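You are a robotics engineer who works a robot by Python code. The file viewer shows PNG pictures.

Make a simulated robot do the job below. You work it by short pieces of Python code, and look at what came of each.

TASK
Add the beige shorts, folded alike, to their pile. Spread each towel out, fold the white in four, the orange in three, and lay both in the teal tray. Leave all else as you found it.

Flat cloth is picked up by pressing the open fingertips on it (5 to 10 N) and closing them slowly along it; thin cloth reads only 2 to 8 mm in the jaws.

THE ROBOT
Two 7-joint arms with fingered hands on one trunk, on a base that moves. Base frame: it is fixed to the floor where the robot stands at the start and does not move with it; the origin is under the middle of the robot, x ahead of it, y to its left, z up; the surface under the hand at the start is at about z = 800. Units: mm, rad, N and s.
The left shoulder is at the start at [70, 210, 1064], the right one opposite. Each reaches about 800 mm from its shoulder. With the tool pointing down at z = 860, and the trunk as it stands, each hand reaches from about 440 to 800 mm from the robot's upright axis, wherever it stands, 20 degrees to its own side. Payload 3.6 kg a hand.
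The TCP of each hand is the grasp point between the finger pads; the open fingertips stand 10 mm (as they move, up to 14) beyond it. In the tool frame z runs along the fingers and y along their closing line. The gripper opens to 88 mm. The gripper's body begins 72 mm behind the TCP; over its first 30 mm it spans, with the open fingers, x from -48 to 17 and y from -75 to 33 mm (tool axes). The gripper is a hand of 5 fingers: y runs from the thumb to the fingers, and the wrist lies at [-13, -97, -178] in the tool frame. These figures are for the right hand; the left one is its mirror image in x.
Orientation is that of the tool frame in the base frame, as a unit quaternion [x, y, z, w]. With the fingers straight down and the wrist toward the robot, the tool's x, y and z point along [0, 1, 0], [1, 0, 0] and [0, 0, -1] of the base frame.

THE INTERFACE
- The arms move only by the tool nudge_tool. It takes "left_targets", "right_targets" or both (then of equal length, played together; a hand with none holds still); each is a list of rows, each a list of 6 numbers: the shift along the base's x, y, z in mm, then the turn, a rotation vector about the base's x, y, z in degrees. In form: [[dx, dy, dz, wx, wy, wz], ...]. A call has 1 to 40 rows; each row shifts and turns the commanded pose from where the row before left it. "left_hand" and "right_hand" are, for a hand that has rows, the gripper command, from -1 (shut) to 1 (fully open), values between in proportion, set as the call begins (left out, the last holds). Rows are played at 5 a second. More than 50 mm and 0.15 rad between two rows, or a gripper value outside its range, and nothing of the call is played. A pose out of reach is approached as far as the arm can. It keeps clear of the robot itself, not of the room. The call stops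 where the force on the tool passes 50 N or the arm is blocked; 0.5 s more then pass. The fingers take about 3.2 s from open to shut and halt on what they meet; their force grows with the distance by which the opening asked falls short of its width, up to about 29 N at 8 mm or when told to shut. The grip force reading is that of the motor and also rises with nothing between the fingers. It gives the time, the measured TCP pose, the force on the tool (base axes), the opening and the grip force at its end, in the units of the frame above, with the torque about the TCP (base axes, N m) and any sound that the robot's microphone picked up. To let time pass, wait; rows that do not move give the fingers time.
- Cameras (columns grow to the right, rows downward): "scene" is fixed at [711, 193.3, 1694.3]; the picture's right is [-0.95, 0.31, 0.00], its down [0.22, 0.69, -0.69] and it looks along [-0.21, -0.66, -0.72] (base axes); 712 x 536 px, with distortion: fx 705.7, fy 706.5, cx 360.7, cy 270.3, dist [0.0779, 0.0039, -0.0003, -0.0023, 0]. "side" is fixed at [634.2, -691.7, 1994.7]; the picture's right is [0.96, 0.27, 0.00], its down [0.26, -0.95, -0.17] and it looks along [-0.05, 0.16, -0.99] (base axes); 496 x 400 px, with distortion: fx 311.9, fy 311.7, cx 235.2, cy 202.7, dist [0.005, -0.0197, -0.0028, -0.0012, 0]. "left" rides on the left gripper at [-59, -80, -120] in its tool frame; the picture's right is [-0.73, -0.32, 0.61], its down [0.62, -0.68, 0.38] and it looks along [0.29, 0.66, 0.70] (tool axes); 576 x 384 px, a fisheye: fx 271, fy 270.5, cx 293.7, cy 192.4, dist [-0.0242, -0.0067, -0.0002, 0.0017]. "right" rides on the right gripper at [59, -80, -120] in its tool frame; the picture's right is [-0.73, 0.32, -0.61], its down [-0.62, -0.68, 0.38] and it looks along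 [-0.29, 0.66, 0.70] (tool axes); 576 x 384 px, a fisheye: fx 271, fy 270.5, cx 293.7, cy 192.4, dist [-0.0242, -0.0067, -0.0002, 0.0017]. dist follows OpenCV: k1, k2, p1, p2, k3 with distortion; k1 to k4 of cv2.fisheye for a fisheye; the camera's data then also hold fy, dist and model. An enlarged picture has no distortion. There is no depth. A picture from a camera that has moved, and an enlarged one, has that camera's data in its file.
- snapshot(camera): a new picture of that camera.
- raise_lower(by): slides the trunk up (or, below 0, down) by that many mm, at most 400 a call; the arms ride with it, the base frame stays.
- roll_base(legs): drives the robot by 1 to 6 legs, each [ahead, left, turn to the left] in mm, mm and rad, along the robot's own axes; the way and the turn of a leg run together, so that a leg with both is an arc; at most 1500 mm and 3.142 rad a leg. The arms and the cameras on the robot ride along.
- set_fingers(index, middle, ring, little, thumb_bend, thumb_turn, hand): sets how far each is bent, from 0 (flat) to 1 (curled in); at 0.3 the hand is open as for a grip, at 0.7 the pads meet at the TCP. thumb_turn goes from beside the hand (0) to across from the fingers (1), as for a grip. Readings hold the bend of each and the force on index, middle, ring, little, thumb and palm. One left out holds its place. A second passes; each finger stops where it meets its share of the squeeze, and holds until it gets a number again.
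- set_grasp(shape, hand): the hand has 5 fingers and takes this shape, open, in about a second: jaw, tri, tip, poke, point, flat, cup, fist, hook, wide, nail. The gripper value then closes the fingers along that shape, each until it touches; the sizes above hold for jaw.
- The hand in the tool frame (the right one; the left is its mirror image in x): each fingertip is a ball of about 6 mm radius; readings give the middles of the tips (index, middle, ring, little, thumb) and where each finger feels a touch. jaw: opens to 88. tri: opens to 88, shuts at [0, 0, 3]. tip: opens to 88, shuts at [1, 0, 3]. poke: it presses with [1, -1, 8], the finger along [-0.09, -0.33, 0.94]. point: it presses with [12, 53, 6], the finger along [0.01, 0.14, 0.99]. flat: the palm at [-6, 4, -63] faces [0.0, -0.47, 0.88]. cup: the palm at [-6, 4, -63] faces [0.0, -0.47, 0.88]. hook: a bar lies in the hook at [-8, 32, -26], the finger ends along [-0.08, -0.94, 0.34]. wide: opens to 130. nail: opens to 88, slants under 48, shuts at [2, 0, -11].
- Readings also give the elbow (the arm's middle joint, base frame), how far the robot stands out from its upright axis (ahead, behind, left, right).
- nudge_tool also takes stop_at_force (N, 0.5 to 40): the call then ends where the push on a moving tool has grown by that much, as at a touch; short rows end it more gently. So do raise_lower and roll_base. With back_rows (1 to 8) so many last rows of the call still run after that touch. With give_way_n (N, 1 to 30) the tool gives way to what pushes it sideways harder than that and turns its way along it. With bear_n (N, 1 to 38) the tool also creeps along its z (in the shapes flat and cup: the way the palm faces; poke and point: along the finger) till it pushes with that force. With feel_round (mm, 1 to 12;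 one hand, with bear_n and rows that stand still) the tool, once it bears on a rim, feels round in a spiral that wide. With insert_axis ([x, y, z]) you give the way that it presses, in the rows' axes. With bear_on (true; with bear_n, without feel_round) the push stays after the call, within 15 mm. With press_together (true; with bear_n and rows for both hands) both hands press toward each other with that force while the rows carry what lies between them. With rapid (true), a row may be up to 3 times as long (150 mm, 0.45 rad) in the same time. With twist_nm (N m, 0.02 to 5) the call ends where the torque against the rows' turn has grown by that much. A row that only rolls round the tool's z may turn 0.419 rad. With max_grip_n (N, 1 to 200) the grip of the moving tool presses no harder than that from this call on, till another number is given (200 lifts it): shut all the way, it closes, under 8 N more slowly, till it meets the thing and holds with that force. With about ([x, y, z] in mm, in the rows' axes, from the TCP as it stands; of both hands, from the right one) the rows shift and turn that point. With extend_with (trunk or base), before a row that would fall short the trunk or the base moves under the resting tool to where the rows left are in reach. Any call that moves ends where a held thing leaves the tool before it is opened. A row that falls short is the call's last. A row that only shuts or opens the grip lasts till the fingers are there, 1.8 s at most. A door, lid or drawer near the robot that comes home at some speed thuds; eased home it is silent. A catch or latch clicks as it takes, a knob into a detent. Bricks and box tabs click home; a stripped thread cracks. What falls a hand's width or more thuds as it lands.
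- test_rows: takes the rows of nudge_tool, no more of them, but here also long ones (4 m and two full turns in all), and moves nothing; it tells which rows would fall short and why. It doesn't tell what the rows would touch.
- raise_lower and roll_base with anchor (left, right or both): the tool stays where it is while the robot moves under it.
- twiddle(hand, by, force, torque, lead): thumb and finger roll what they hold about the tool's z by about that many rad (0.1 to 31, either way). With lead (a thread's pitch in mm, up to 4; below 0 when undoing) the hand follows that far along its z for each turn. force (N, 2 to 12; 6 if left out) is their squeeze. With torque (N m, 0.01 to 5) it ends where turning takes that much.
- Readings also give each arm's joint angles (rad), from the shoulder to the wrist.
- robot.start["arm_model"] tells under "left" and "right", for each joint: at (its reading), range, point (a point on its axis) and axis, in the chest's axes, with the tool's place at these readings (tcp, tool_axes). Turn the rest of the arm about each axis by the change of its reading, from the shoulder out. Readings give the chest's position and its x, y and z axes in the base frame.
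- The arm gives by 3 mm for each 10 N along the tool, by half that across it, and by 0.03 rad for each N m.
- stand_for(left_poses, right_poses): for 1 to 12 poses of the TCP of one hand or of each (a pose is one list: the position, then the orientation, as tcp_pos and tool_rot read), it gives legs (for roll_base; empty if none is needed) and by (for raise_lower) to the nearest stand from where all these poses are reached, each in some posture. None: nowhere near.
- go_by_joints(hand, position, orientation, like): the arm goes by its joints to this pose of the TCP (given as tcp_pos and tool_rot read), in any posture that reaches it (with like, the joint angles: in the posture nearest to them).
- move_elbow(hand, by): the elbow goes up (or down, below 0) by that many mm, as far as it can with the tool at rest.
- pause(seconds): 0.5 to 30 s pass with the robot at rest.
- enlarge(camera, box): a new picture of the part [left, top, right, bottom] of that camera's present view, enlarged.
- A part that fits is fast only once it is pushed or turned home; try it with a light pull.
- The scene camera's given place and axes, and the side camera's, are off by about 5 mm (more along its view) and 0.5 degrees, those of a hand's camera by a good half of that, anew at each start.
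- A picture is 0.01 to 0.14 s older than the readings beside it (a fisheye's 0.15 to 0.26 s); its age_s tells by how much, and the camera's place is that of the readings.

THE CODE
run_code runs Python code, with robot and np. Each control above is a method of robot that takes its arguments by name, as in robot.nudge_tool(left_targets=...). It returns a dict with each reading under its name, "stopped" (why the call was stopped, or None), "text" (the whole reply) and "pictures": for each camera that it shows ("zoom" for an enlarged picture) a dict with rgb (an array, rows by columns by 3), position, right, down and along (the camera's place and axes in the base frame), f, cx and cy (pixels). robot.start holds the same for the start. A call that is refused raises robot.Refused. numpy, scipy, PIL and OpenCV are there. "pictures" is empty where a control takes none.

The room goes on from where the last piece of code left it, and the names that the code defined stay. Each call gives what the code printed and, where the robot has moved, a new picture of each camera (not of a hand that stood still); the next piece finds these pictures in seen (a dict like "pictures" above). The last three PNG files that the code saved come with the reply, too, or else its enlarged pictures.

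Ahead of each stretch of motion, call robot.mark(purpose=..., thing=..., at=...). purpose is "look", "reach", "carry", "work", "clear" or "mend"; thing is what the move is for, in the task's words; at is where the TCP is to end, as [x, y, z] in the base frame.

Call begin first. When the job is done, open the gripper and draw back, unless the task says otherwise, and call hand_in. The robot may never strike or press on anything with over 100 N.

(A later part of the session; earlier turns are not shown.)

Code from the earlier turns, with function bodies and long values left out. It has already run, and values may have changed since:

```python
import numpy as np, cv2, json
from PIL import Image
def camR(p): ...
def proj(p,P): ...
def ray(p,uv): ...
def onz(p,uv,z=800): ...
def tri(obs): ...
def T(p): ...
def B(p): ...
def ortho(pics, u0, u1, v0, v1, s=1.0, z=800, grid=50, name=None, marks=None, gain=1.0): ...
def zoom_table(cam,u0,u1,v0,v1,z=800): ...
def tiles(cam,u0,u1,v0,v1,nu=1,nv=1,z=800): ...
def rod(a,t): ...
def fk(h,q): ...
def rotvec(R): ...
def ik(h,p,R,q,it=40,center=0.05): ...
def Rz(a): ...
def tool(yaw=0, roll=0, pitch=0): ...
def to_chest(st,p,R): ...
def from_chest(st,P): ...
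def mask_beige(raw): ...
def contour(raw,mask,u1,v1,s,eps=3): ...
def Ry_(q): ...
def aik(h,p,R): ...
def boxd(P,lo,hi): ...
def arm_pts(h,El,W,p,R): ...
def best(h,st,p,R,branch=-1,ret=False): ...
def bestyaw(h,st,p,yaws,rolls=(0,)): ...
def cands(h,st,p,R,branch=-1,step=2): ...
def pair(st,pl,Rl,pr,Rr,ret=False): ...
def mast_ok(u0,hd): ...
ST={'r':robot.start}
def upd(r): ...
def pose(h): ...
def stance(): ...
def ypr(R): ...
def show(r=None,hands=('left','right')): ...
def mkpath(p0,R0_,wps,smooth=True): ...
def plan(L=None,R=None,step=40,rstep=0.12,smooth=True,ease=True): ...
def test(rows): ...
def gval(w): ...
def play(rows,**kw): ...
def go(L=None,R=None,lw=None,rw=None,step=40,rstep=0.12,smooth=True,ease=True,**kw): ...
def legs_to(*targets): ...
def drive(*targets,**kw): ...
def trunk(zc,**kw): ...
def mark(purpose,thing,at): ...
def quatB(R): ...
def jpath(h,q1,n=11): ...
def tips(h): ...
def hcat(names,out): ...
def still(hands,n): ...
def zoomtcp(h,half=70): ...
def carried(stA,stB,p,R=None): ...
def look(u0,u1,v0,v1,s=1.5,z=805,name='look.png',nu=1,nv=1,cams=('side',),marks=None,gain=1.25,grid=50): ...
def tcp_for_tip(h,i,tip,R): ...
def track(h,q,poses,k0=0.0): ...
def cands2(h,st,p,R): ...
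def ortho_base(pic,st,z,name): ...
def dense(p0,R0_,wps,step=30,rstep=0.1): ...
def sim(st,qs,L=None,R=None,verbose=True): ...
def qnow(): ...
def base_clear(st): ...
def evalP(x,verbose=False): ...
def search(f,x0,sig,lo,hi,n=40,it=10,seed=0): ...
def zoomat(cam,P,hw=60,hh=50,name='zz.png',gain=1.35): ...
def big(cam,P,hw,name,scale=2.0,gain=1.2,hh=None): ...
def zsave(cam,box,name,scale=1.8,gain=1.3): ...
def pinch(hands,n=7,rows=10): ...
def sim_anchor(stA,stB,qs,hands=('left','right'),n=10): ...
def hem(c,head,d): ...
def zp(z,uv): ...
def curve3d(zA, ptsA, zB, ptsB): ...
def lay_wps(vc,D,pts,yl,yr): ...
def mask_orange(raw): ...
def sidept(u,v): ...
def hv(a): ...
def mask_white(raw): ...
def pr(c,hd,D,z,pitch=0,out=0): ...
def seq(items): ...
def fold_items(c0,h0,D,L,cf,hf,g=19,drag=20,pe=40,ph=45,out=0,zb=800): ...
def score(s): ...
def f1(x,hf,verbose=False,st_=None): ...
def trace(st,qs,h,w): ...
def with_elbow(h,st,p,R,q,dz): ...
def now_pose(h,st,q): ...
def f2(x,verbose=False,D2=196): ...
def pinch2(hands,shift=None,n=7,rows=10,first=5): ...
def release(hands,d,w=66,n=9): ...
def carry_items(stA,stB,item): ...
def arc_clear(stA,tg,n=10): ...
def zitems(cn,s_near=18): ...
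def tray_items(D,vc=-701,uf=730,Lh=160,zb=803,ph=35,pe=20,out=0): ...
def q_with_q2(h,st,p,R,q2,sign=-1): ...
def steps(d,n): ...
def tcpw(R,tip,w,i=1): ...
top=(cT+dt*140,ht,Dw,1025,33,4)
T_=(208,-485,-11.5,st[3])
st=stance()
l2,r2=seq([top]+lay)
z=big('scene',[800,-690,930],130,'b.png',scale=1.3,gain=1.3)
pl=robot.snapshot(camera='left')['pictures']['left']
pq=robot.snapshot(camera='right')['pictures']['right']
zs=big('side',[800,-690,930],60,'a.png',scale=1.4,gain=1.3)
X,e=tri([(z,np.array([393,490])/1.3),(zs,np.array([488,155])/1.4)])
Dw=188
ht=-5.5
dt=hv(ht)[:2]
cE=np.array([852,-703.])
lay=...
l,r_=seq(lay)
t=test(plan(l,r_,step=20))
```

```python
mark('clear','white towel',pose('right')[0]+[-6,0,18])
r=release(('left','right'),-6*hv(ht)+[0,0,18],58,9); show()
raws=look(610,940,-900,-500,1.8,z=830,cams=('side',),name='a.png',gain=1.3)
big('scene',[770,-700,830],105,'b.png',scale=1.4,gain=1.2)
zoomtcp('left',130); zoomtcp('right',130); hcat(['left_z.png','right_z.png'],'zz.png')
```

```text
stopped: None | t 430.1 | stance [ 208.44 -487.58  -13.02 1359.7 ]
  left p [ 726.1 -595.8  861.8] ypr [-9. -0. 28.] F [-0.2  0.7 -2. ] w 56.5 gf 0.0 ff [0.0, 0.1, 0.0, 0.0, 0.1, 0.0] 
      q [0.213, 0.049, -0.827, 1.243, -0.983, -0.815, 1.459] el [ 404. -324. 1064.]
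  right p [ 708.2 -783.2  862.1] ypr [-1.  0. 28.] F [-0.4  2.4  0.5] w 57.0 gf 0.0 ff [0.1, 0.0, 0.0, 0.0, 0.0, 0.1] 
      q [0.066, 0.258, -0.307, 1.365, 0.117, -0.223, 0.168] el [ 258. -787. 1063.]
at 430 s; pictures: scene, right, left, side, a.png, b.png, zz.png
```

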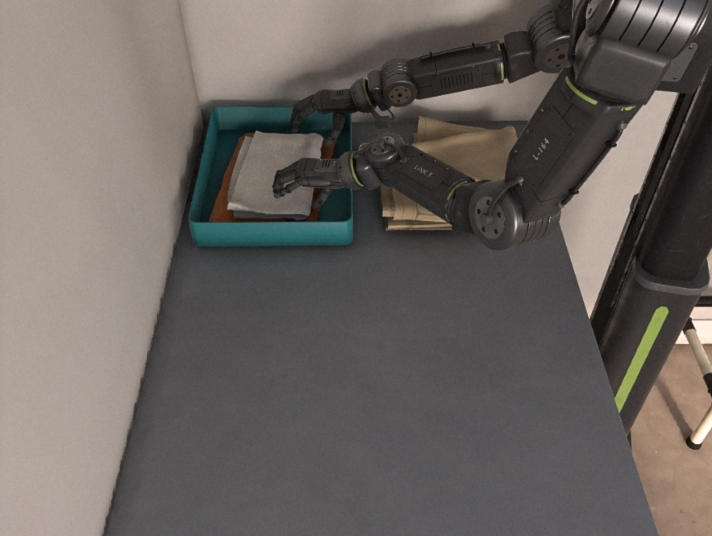

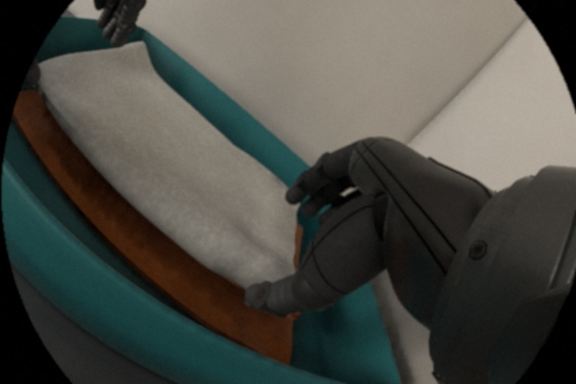

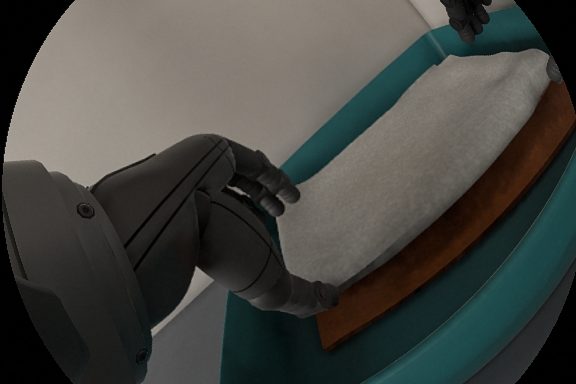

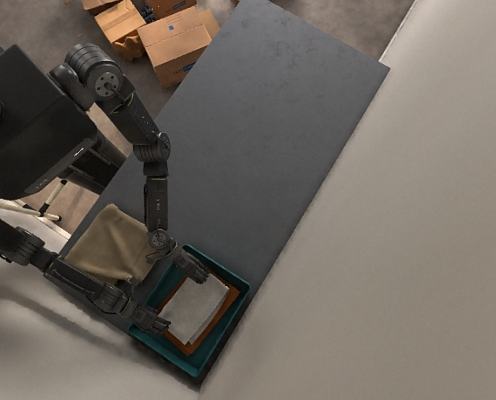

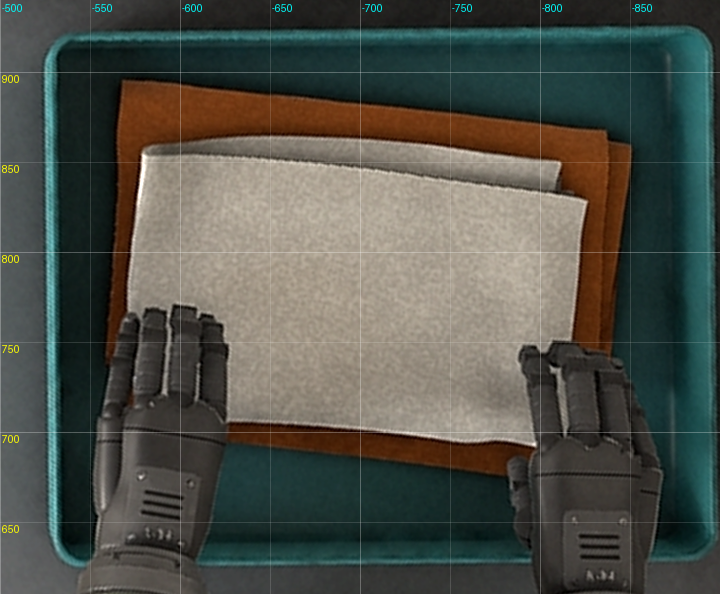

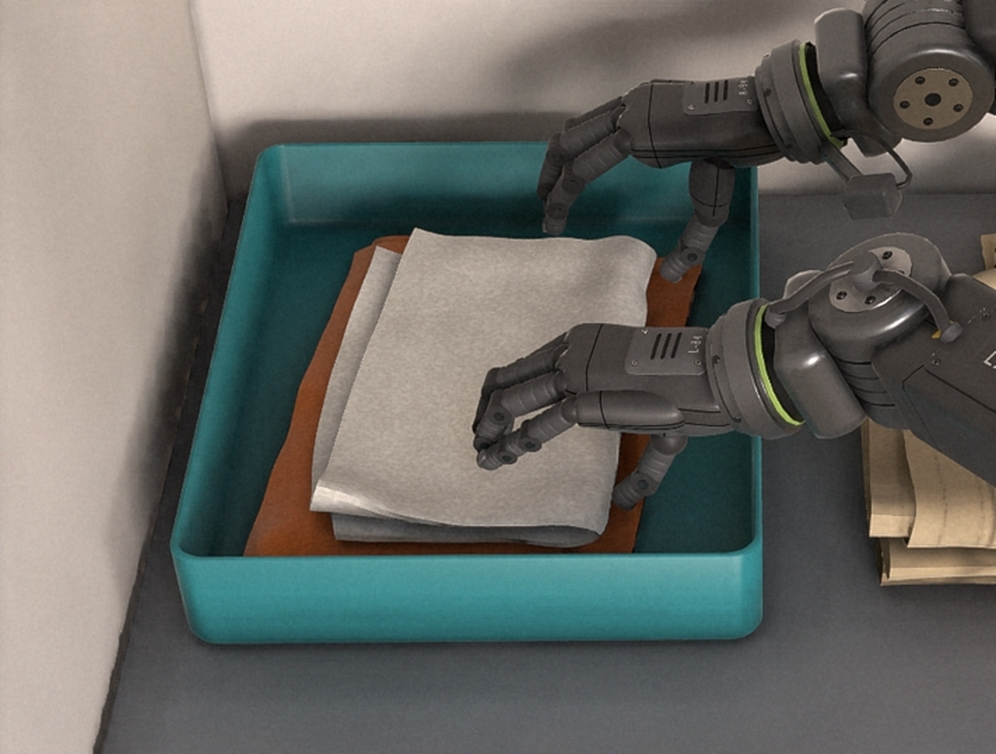

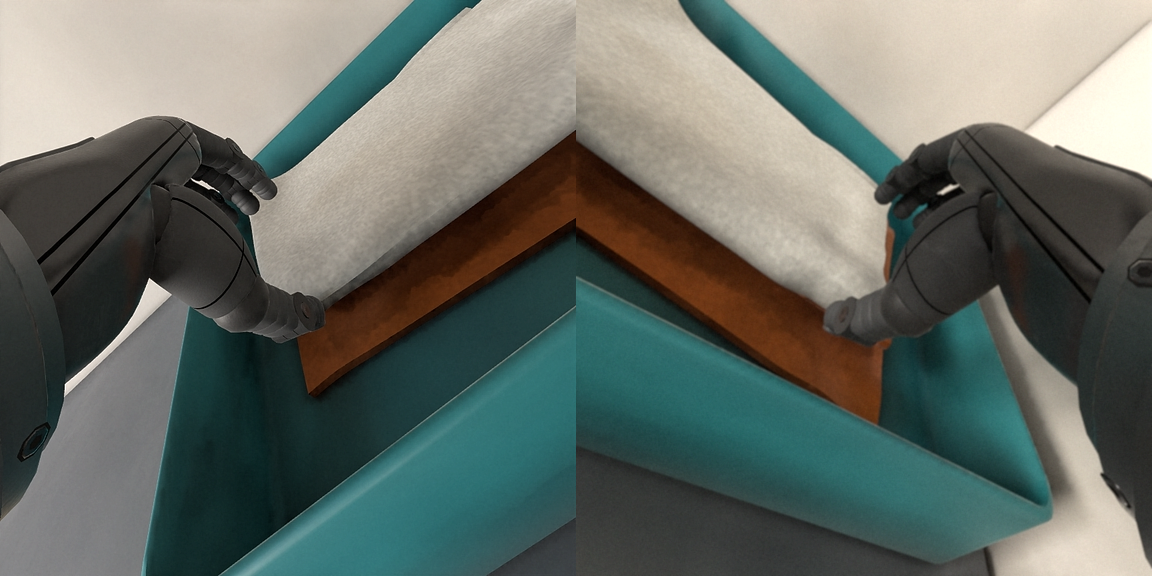

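```python
pL,RL=pose('left'); pR,RR=pose('right')
l=[(pL+[-3,0,22],RL),(pL+[-25,12,95],tool(-8,0,28))]; r_=[(pR+[-3,0,22],RR),(pR+[-20,12,95],tool(-1,0,28))]
s=sim(stance(),qnow(),l,r_); t=test(plan(l,r_,step=22))
if 'every row' in t and s['right']['vmin']>-835:
    mark('clear','white towel',r_[-1][0])
    r=go(l,r_,lw=70,rw=70,step=22); show()
    raws=look(610,940,-900,-500,1.8,z=830,cams=('side',),name='a.png',gain=1.3)
    z=big('scene',[780,-680,830],80,'b.png',scale=1.6,gain=1.2)
    zsave('left',[250,20,576,384],'c.png',1.2,1.5); zsave('right',[0,20,326,384],'d.png',1.2,1.5); hcat(['c.png','d.png'],'cd.png')
```

```text
left {'err': 0.0, 'mg': 0.36, 'j': 6, 'q2min': 0.05, 'q4min': 1.26, 'q6': 1.05, 'dq': 0.05, 'chest': 129, 'vmin': -556, 'vmax': -297, 'zmin': 977, 'el': [384.0, -297.0, 1058.0], 'q': [0.13, 0.11, -0.8, 1.69, -0.79, -1.05, 1.12]}
   right {'err': 0.0, 'mg': 0.66, 'j': 2, 'q2min': 0.26, 'q4min': 1.38, 'q6': 0.55, 'dq': 0.05, 'chest': 159, 'vmin': -799, 'vmax': -781, 'zmin': 978, 'el': [227.0, -799.0, 1066.0], 'q': [-0.03, 0.32, -0.26, 1.79, 0.12, -0.55, 0.21]}
   gap 36
6 rows: every row is in reach
stopped: None | t 432.6 | stance [ 208.35 -487.61  -13.02 1359.6 ]
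  left p [ 700.8 -584.   957.1] ypr [-8.  0. 28.] F [-0.8  0.2 -1.1] w 67.5 gf 0.1 ff [0.0, 0.0, 0.0, 0.0, 0.1, 0.0] 
      q [0.129, 0.126, -0.81, 1.712, -0.785, -1.054, 1.119] el [ 385. -294. 1058.]
  right p [ 688.2 -770.1  957.7] ypr [-1.  0. 28.] F [-0.2  2.   0.8] w 68.2 gf 0.0 ff [0.0, 0.0, 0.1, 0.0, 0.0, 0.1] 
      q [-0.04, 0.3, -0.251, 1.81, 0.103, -0.559, 0.195] el [ 224. -793. 1064.]
at 433 s; pictures: scene, right, left, side, a.png, b.png, cd.png
```

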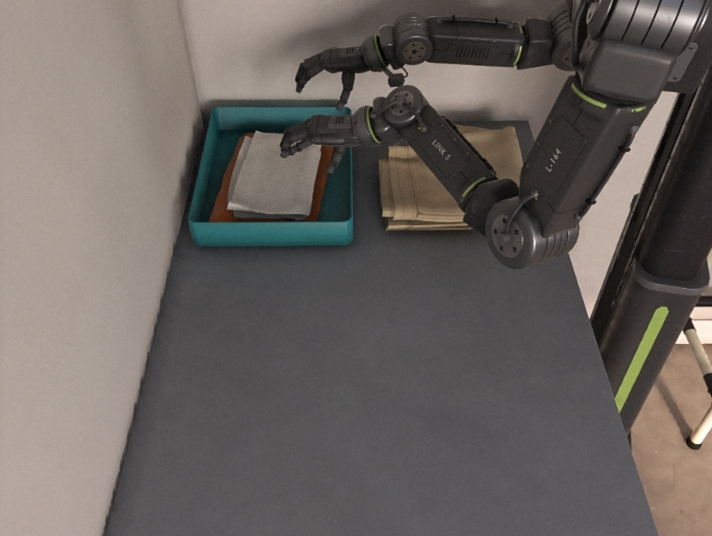

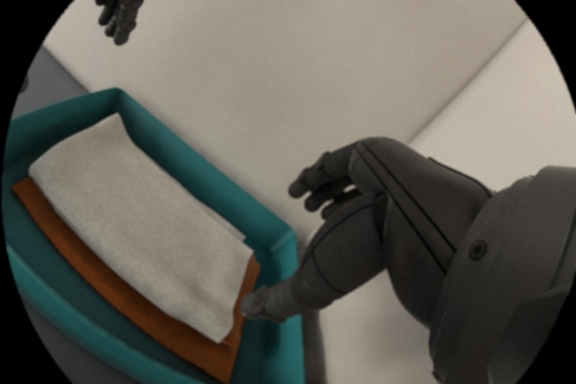

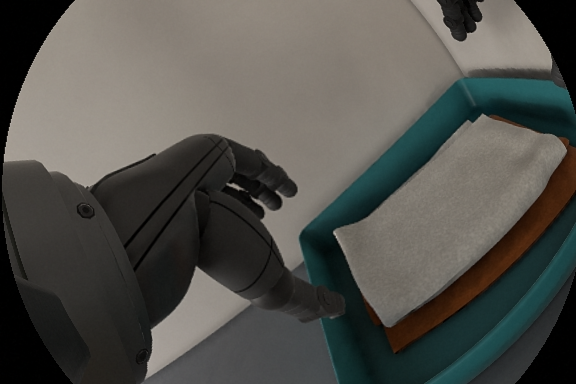

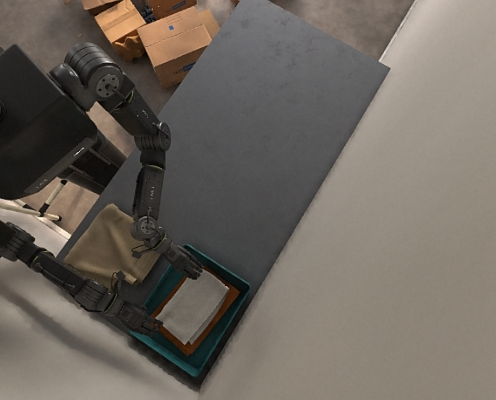

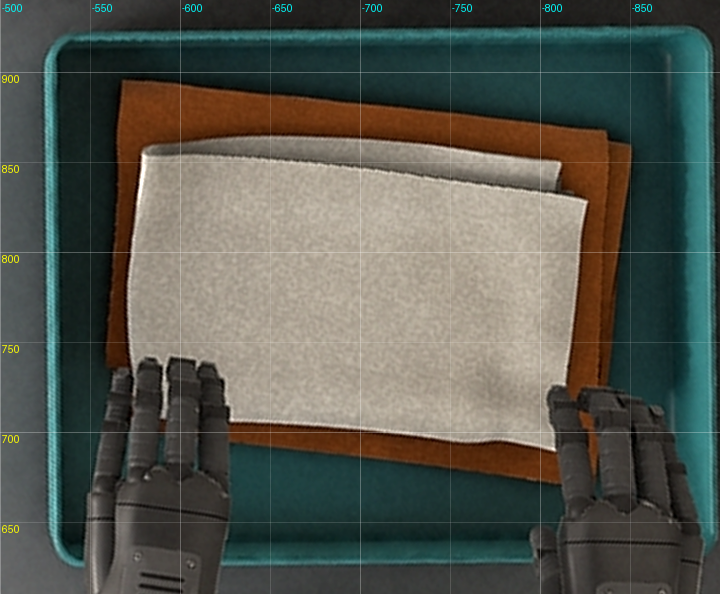

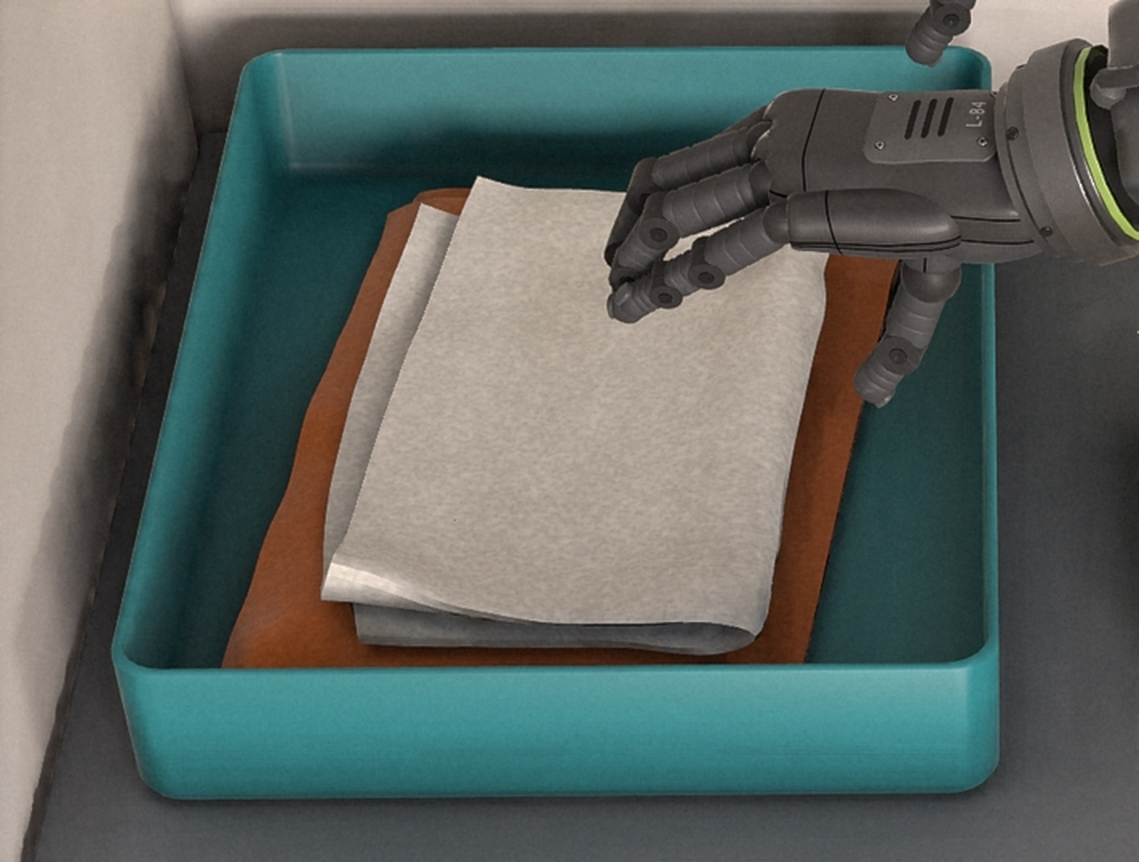

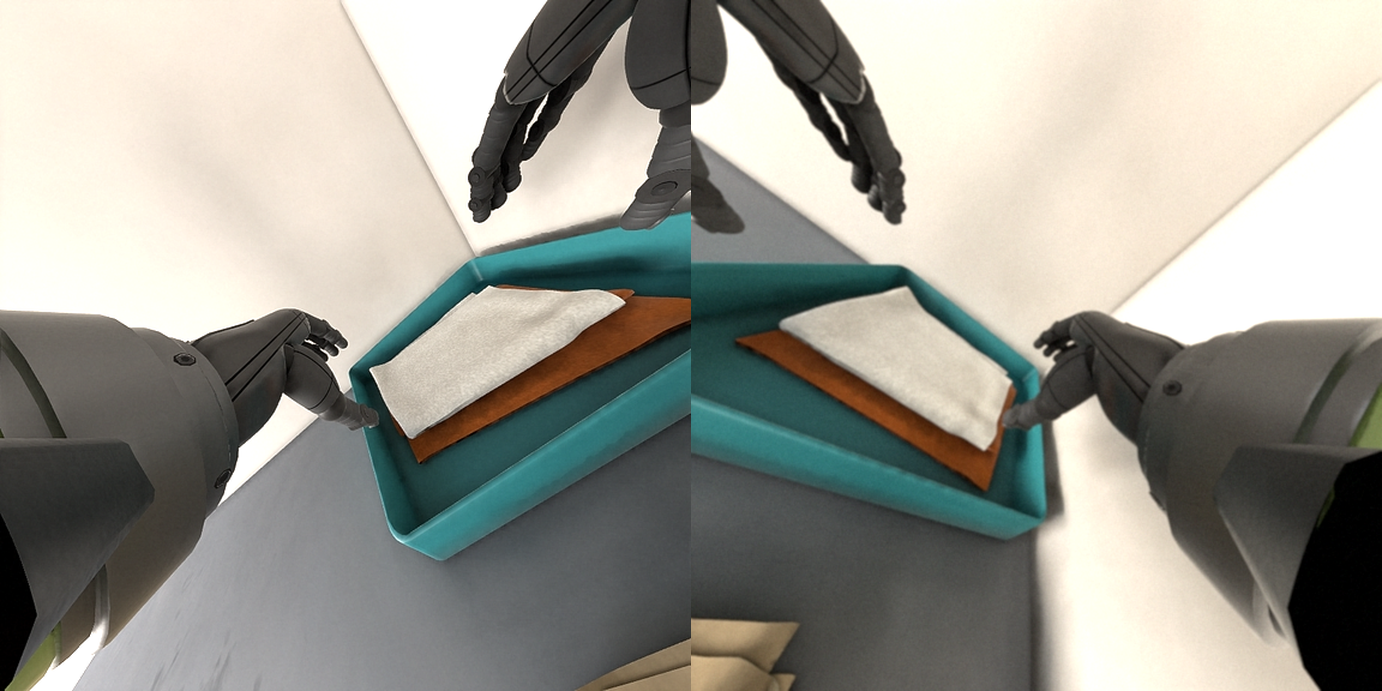

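```python
st=stance(); F_=(70,-300,-5); cl=arc_clear(st,F_); print(cl[0])
for h in ('left','right'): print(h,np.round(carried(st,F_+(st[3],),pose(h)[0])))
if min(cl[0])>30:
    mark('clear','towels',carried(st,F_+(st[3],),pose('right')[0]))
    r=drive(F_); show()
    a=robot.snapshot(camera='scene')['pictures']['scene']; b=robot.snapshot(camera='side')['pictures']['side']
    s0=robot.start['pictures']
    Image.fromarray(np.hstack([s0['scene']['rgb'],a['rgb']])).save('a.png')
    Image.fromarray(np.hstack([s0['side']['rgb'],b['rgb']])).resize((1488,600),Image.LANCZOS).save('b.png')
    raws=look(240,950,-930,-480,1.4,z=835,cams=('side','scene'),nu=2,nv=1,name='c.png',gain=1.3)
```

```text
[57, 72, 87, 103, 118, 134, 140, 143, 144, 142, 142]
left [ 571. -327.  957.]
right [ 585. -513.  958.]
stopped: None | t 435.1 | stance [  70.25 -301.07   -4.66 1359.6 ]
  left p [ 574.4 -329.9  956.8] ypr [ 0.  0. 28.] F [-0.8  0.1 -0.9] w 67.5 gf 0.1 ff [0.0, 0.0, 0.0, 0.0, 0.0, 0.0] 
      q [0.129, 0.126, -0.81, 1.712, -0.785, -1.054, 1.119] el [ 219.  -90. 1058.]
  right p [ 589.  -516.4  957.4] ypr [ 7. -0. 28.] F [-1.2  2.7  1.2] w 68.2 gf 0.0 ff [0.0, 0.0, 0.1, 0.0, 0.0, 0.1] 
      q [-0.04, 0.3, -0.251, 1.812, 0.103, -0.564, 0.194] el [ 134. -606. 1064.]
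at 435 s; pictures: scene, right, left, side, a.png, b.png, c.png
```

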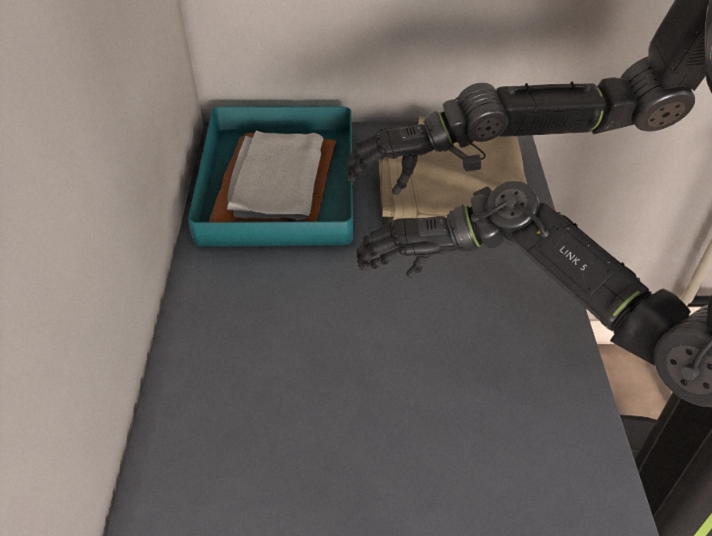

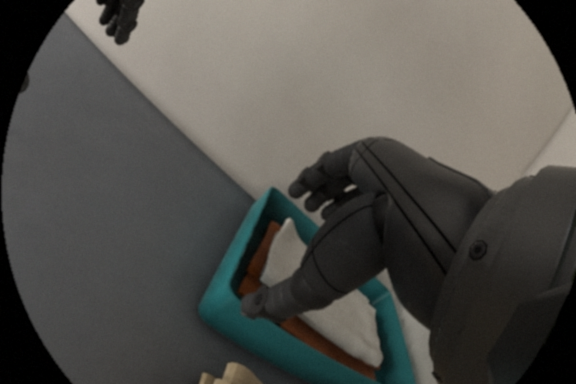

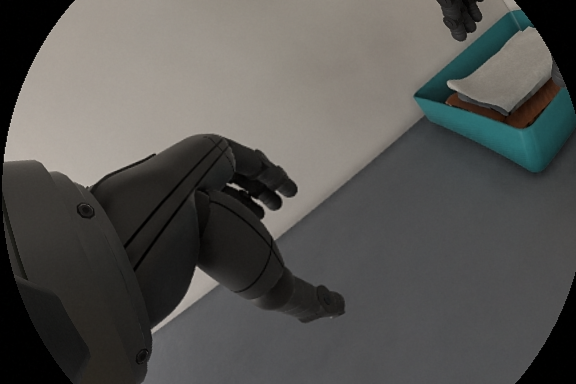

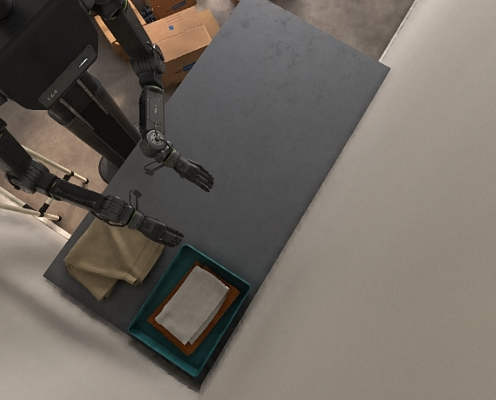

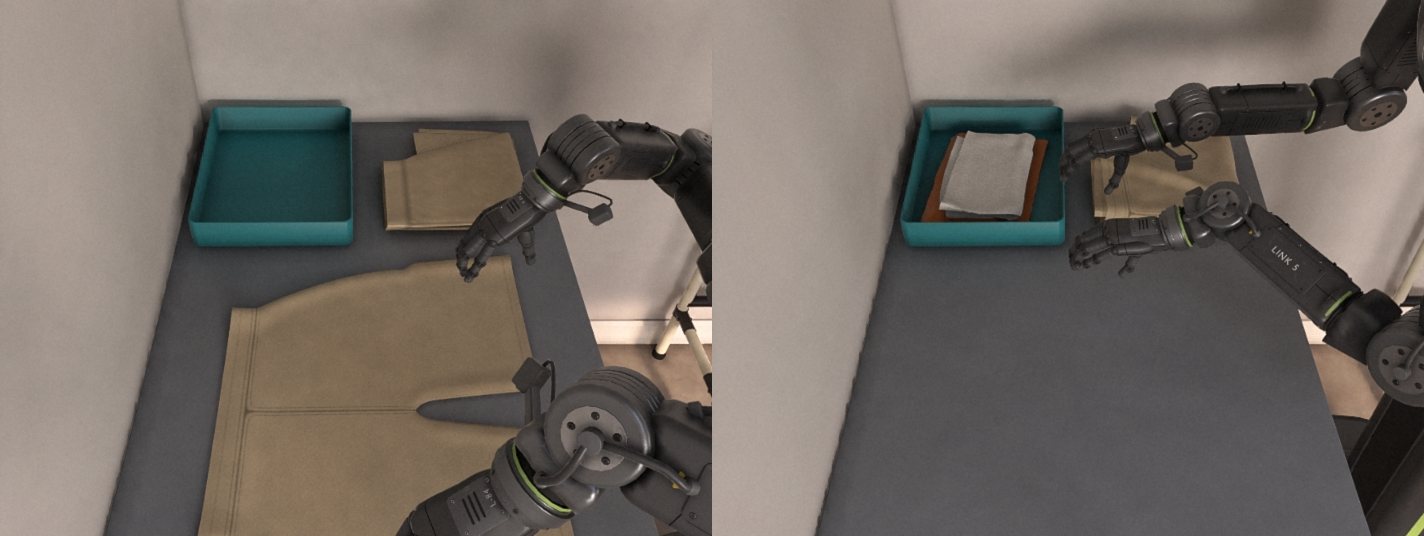

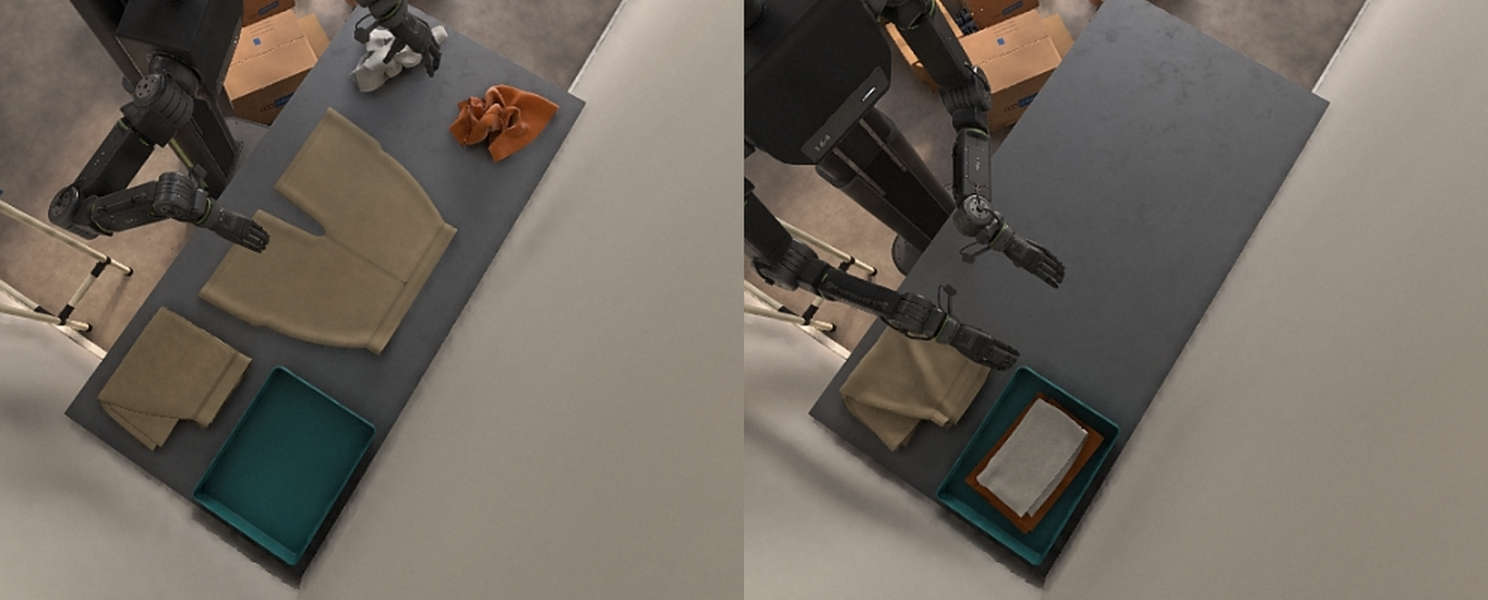

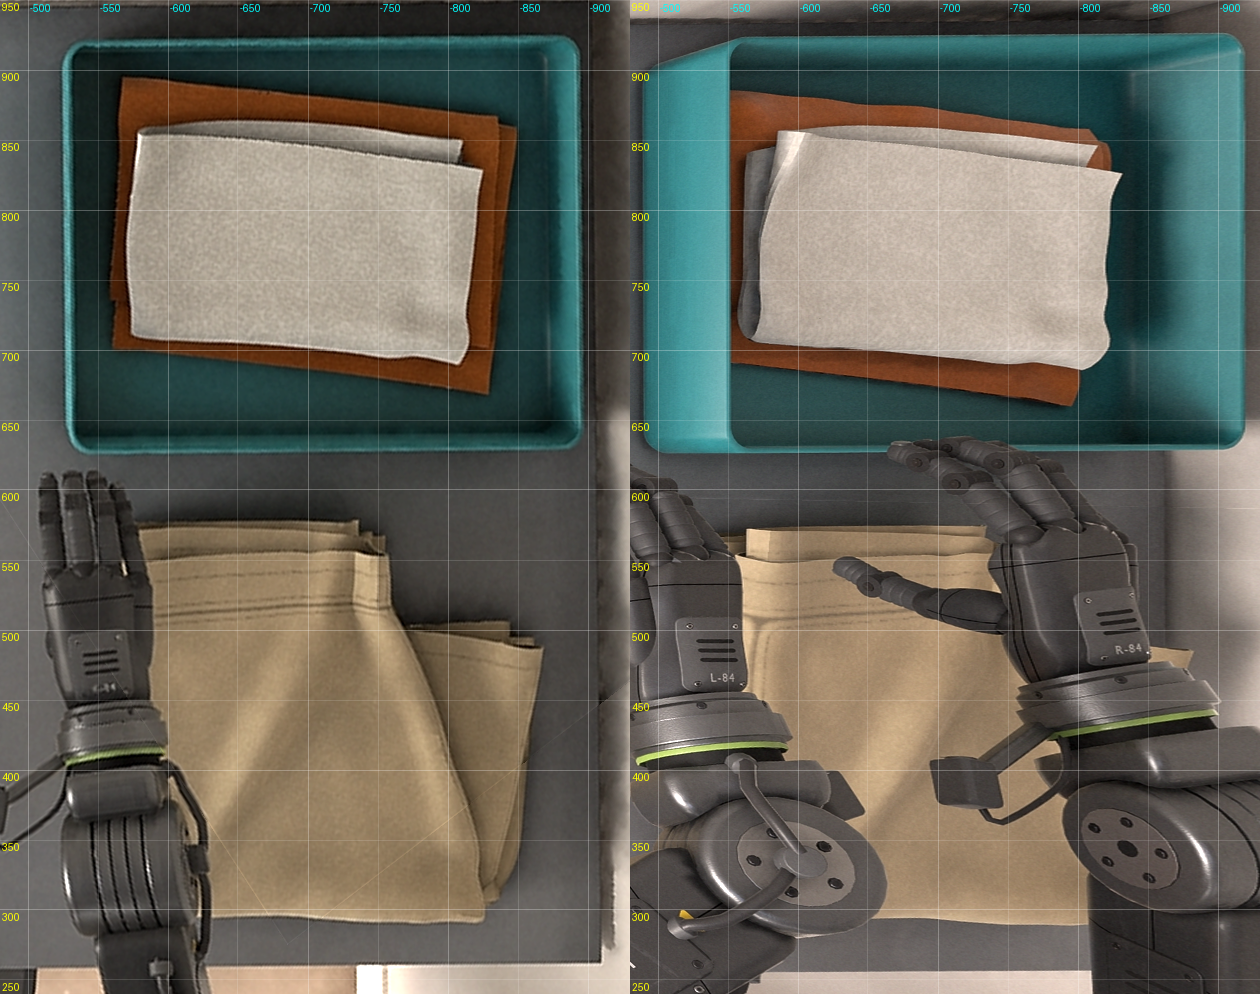

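```python
zsave('left',[425,20,565,140],'a.png',1.8,1.6)
z=big('scene',[785,-600,830],62,'b.png',scale=1.6,gain=1.25,hh=36)
```

```text
at 435 s; pictures: a.png, b.png
```

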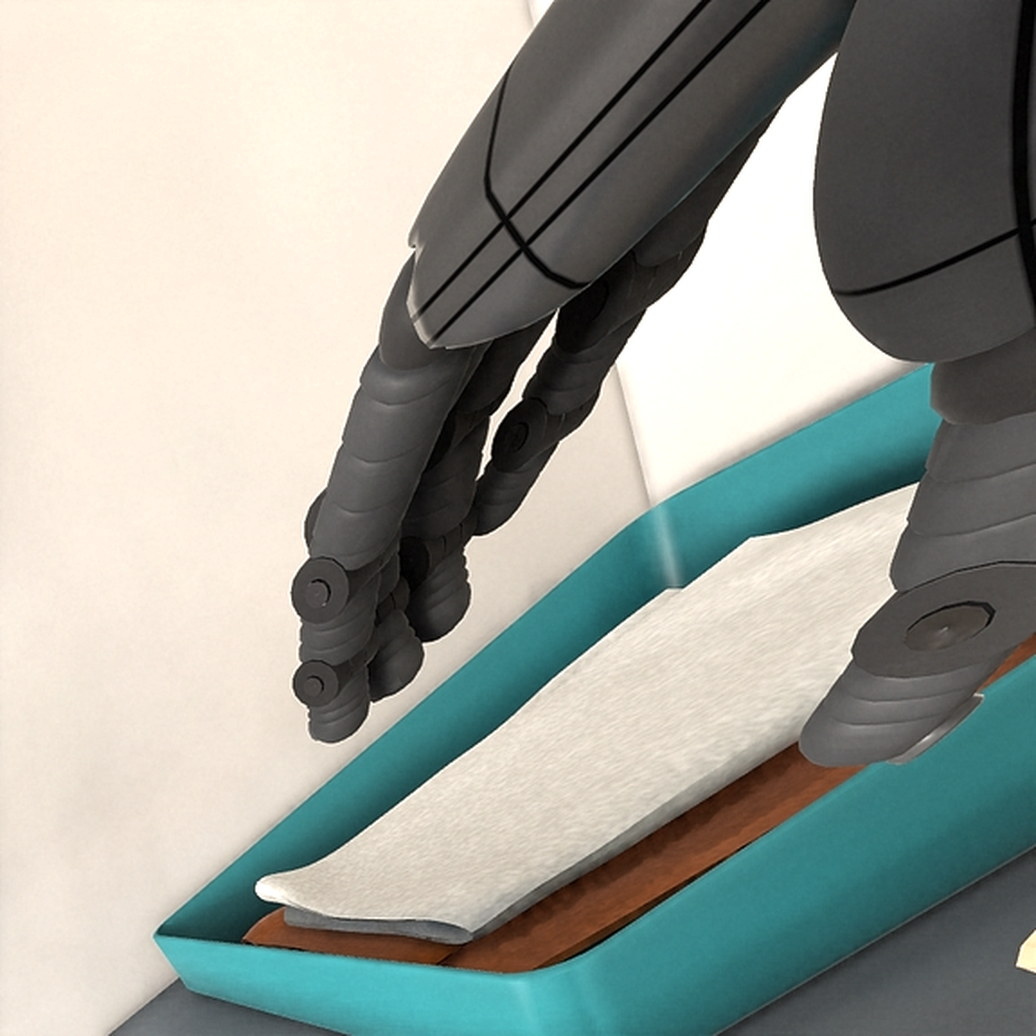

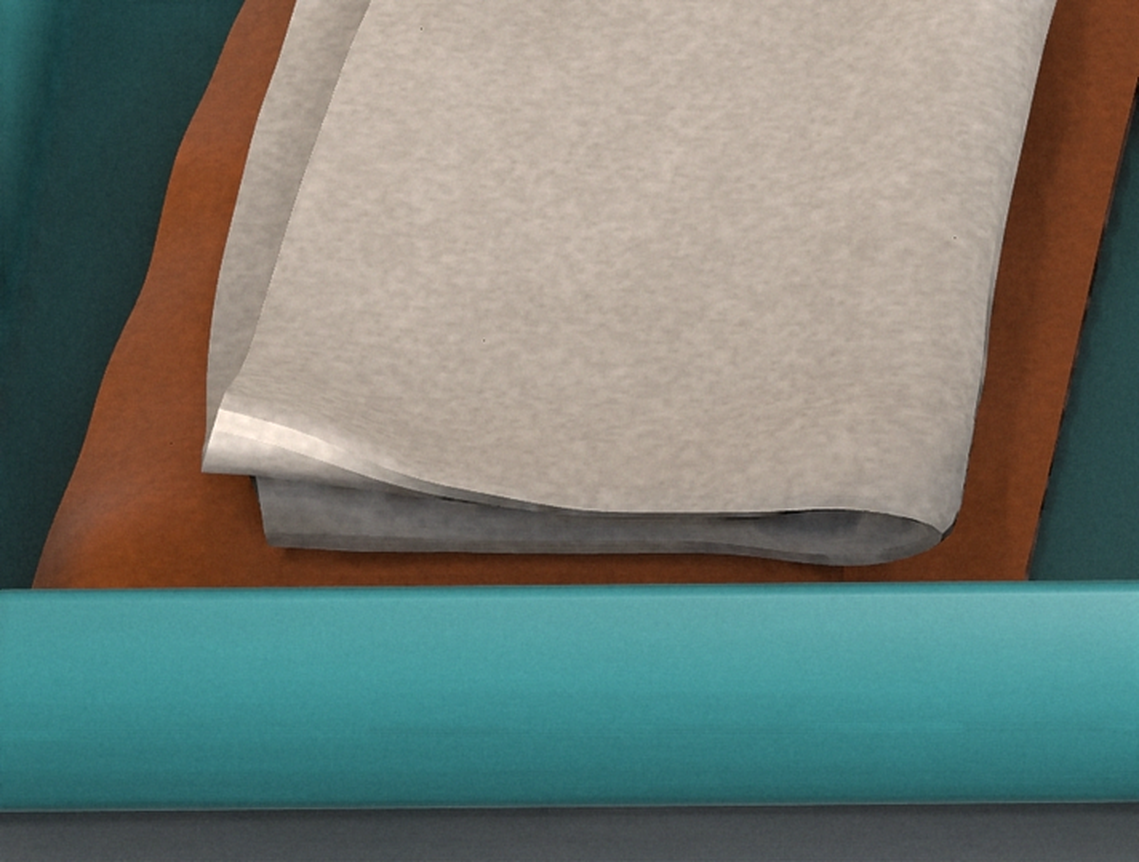

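Request:
hand_in()

```text
Handed in.
```

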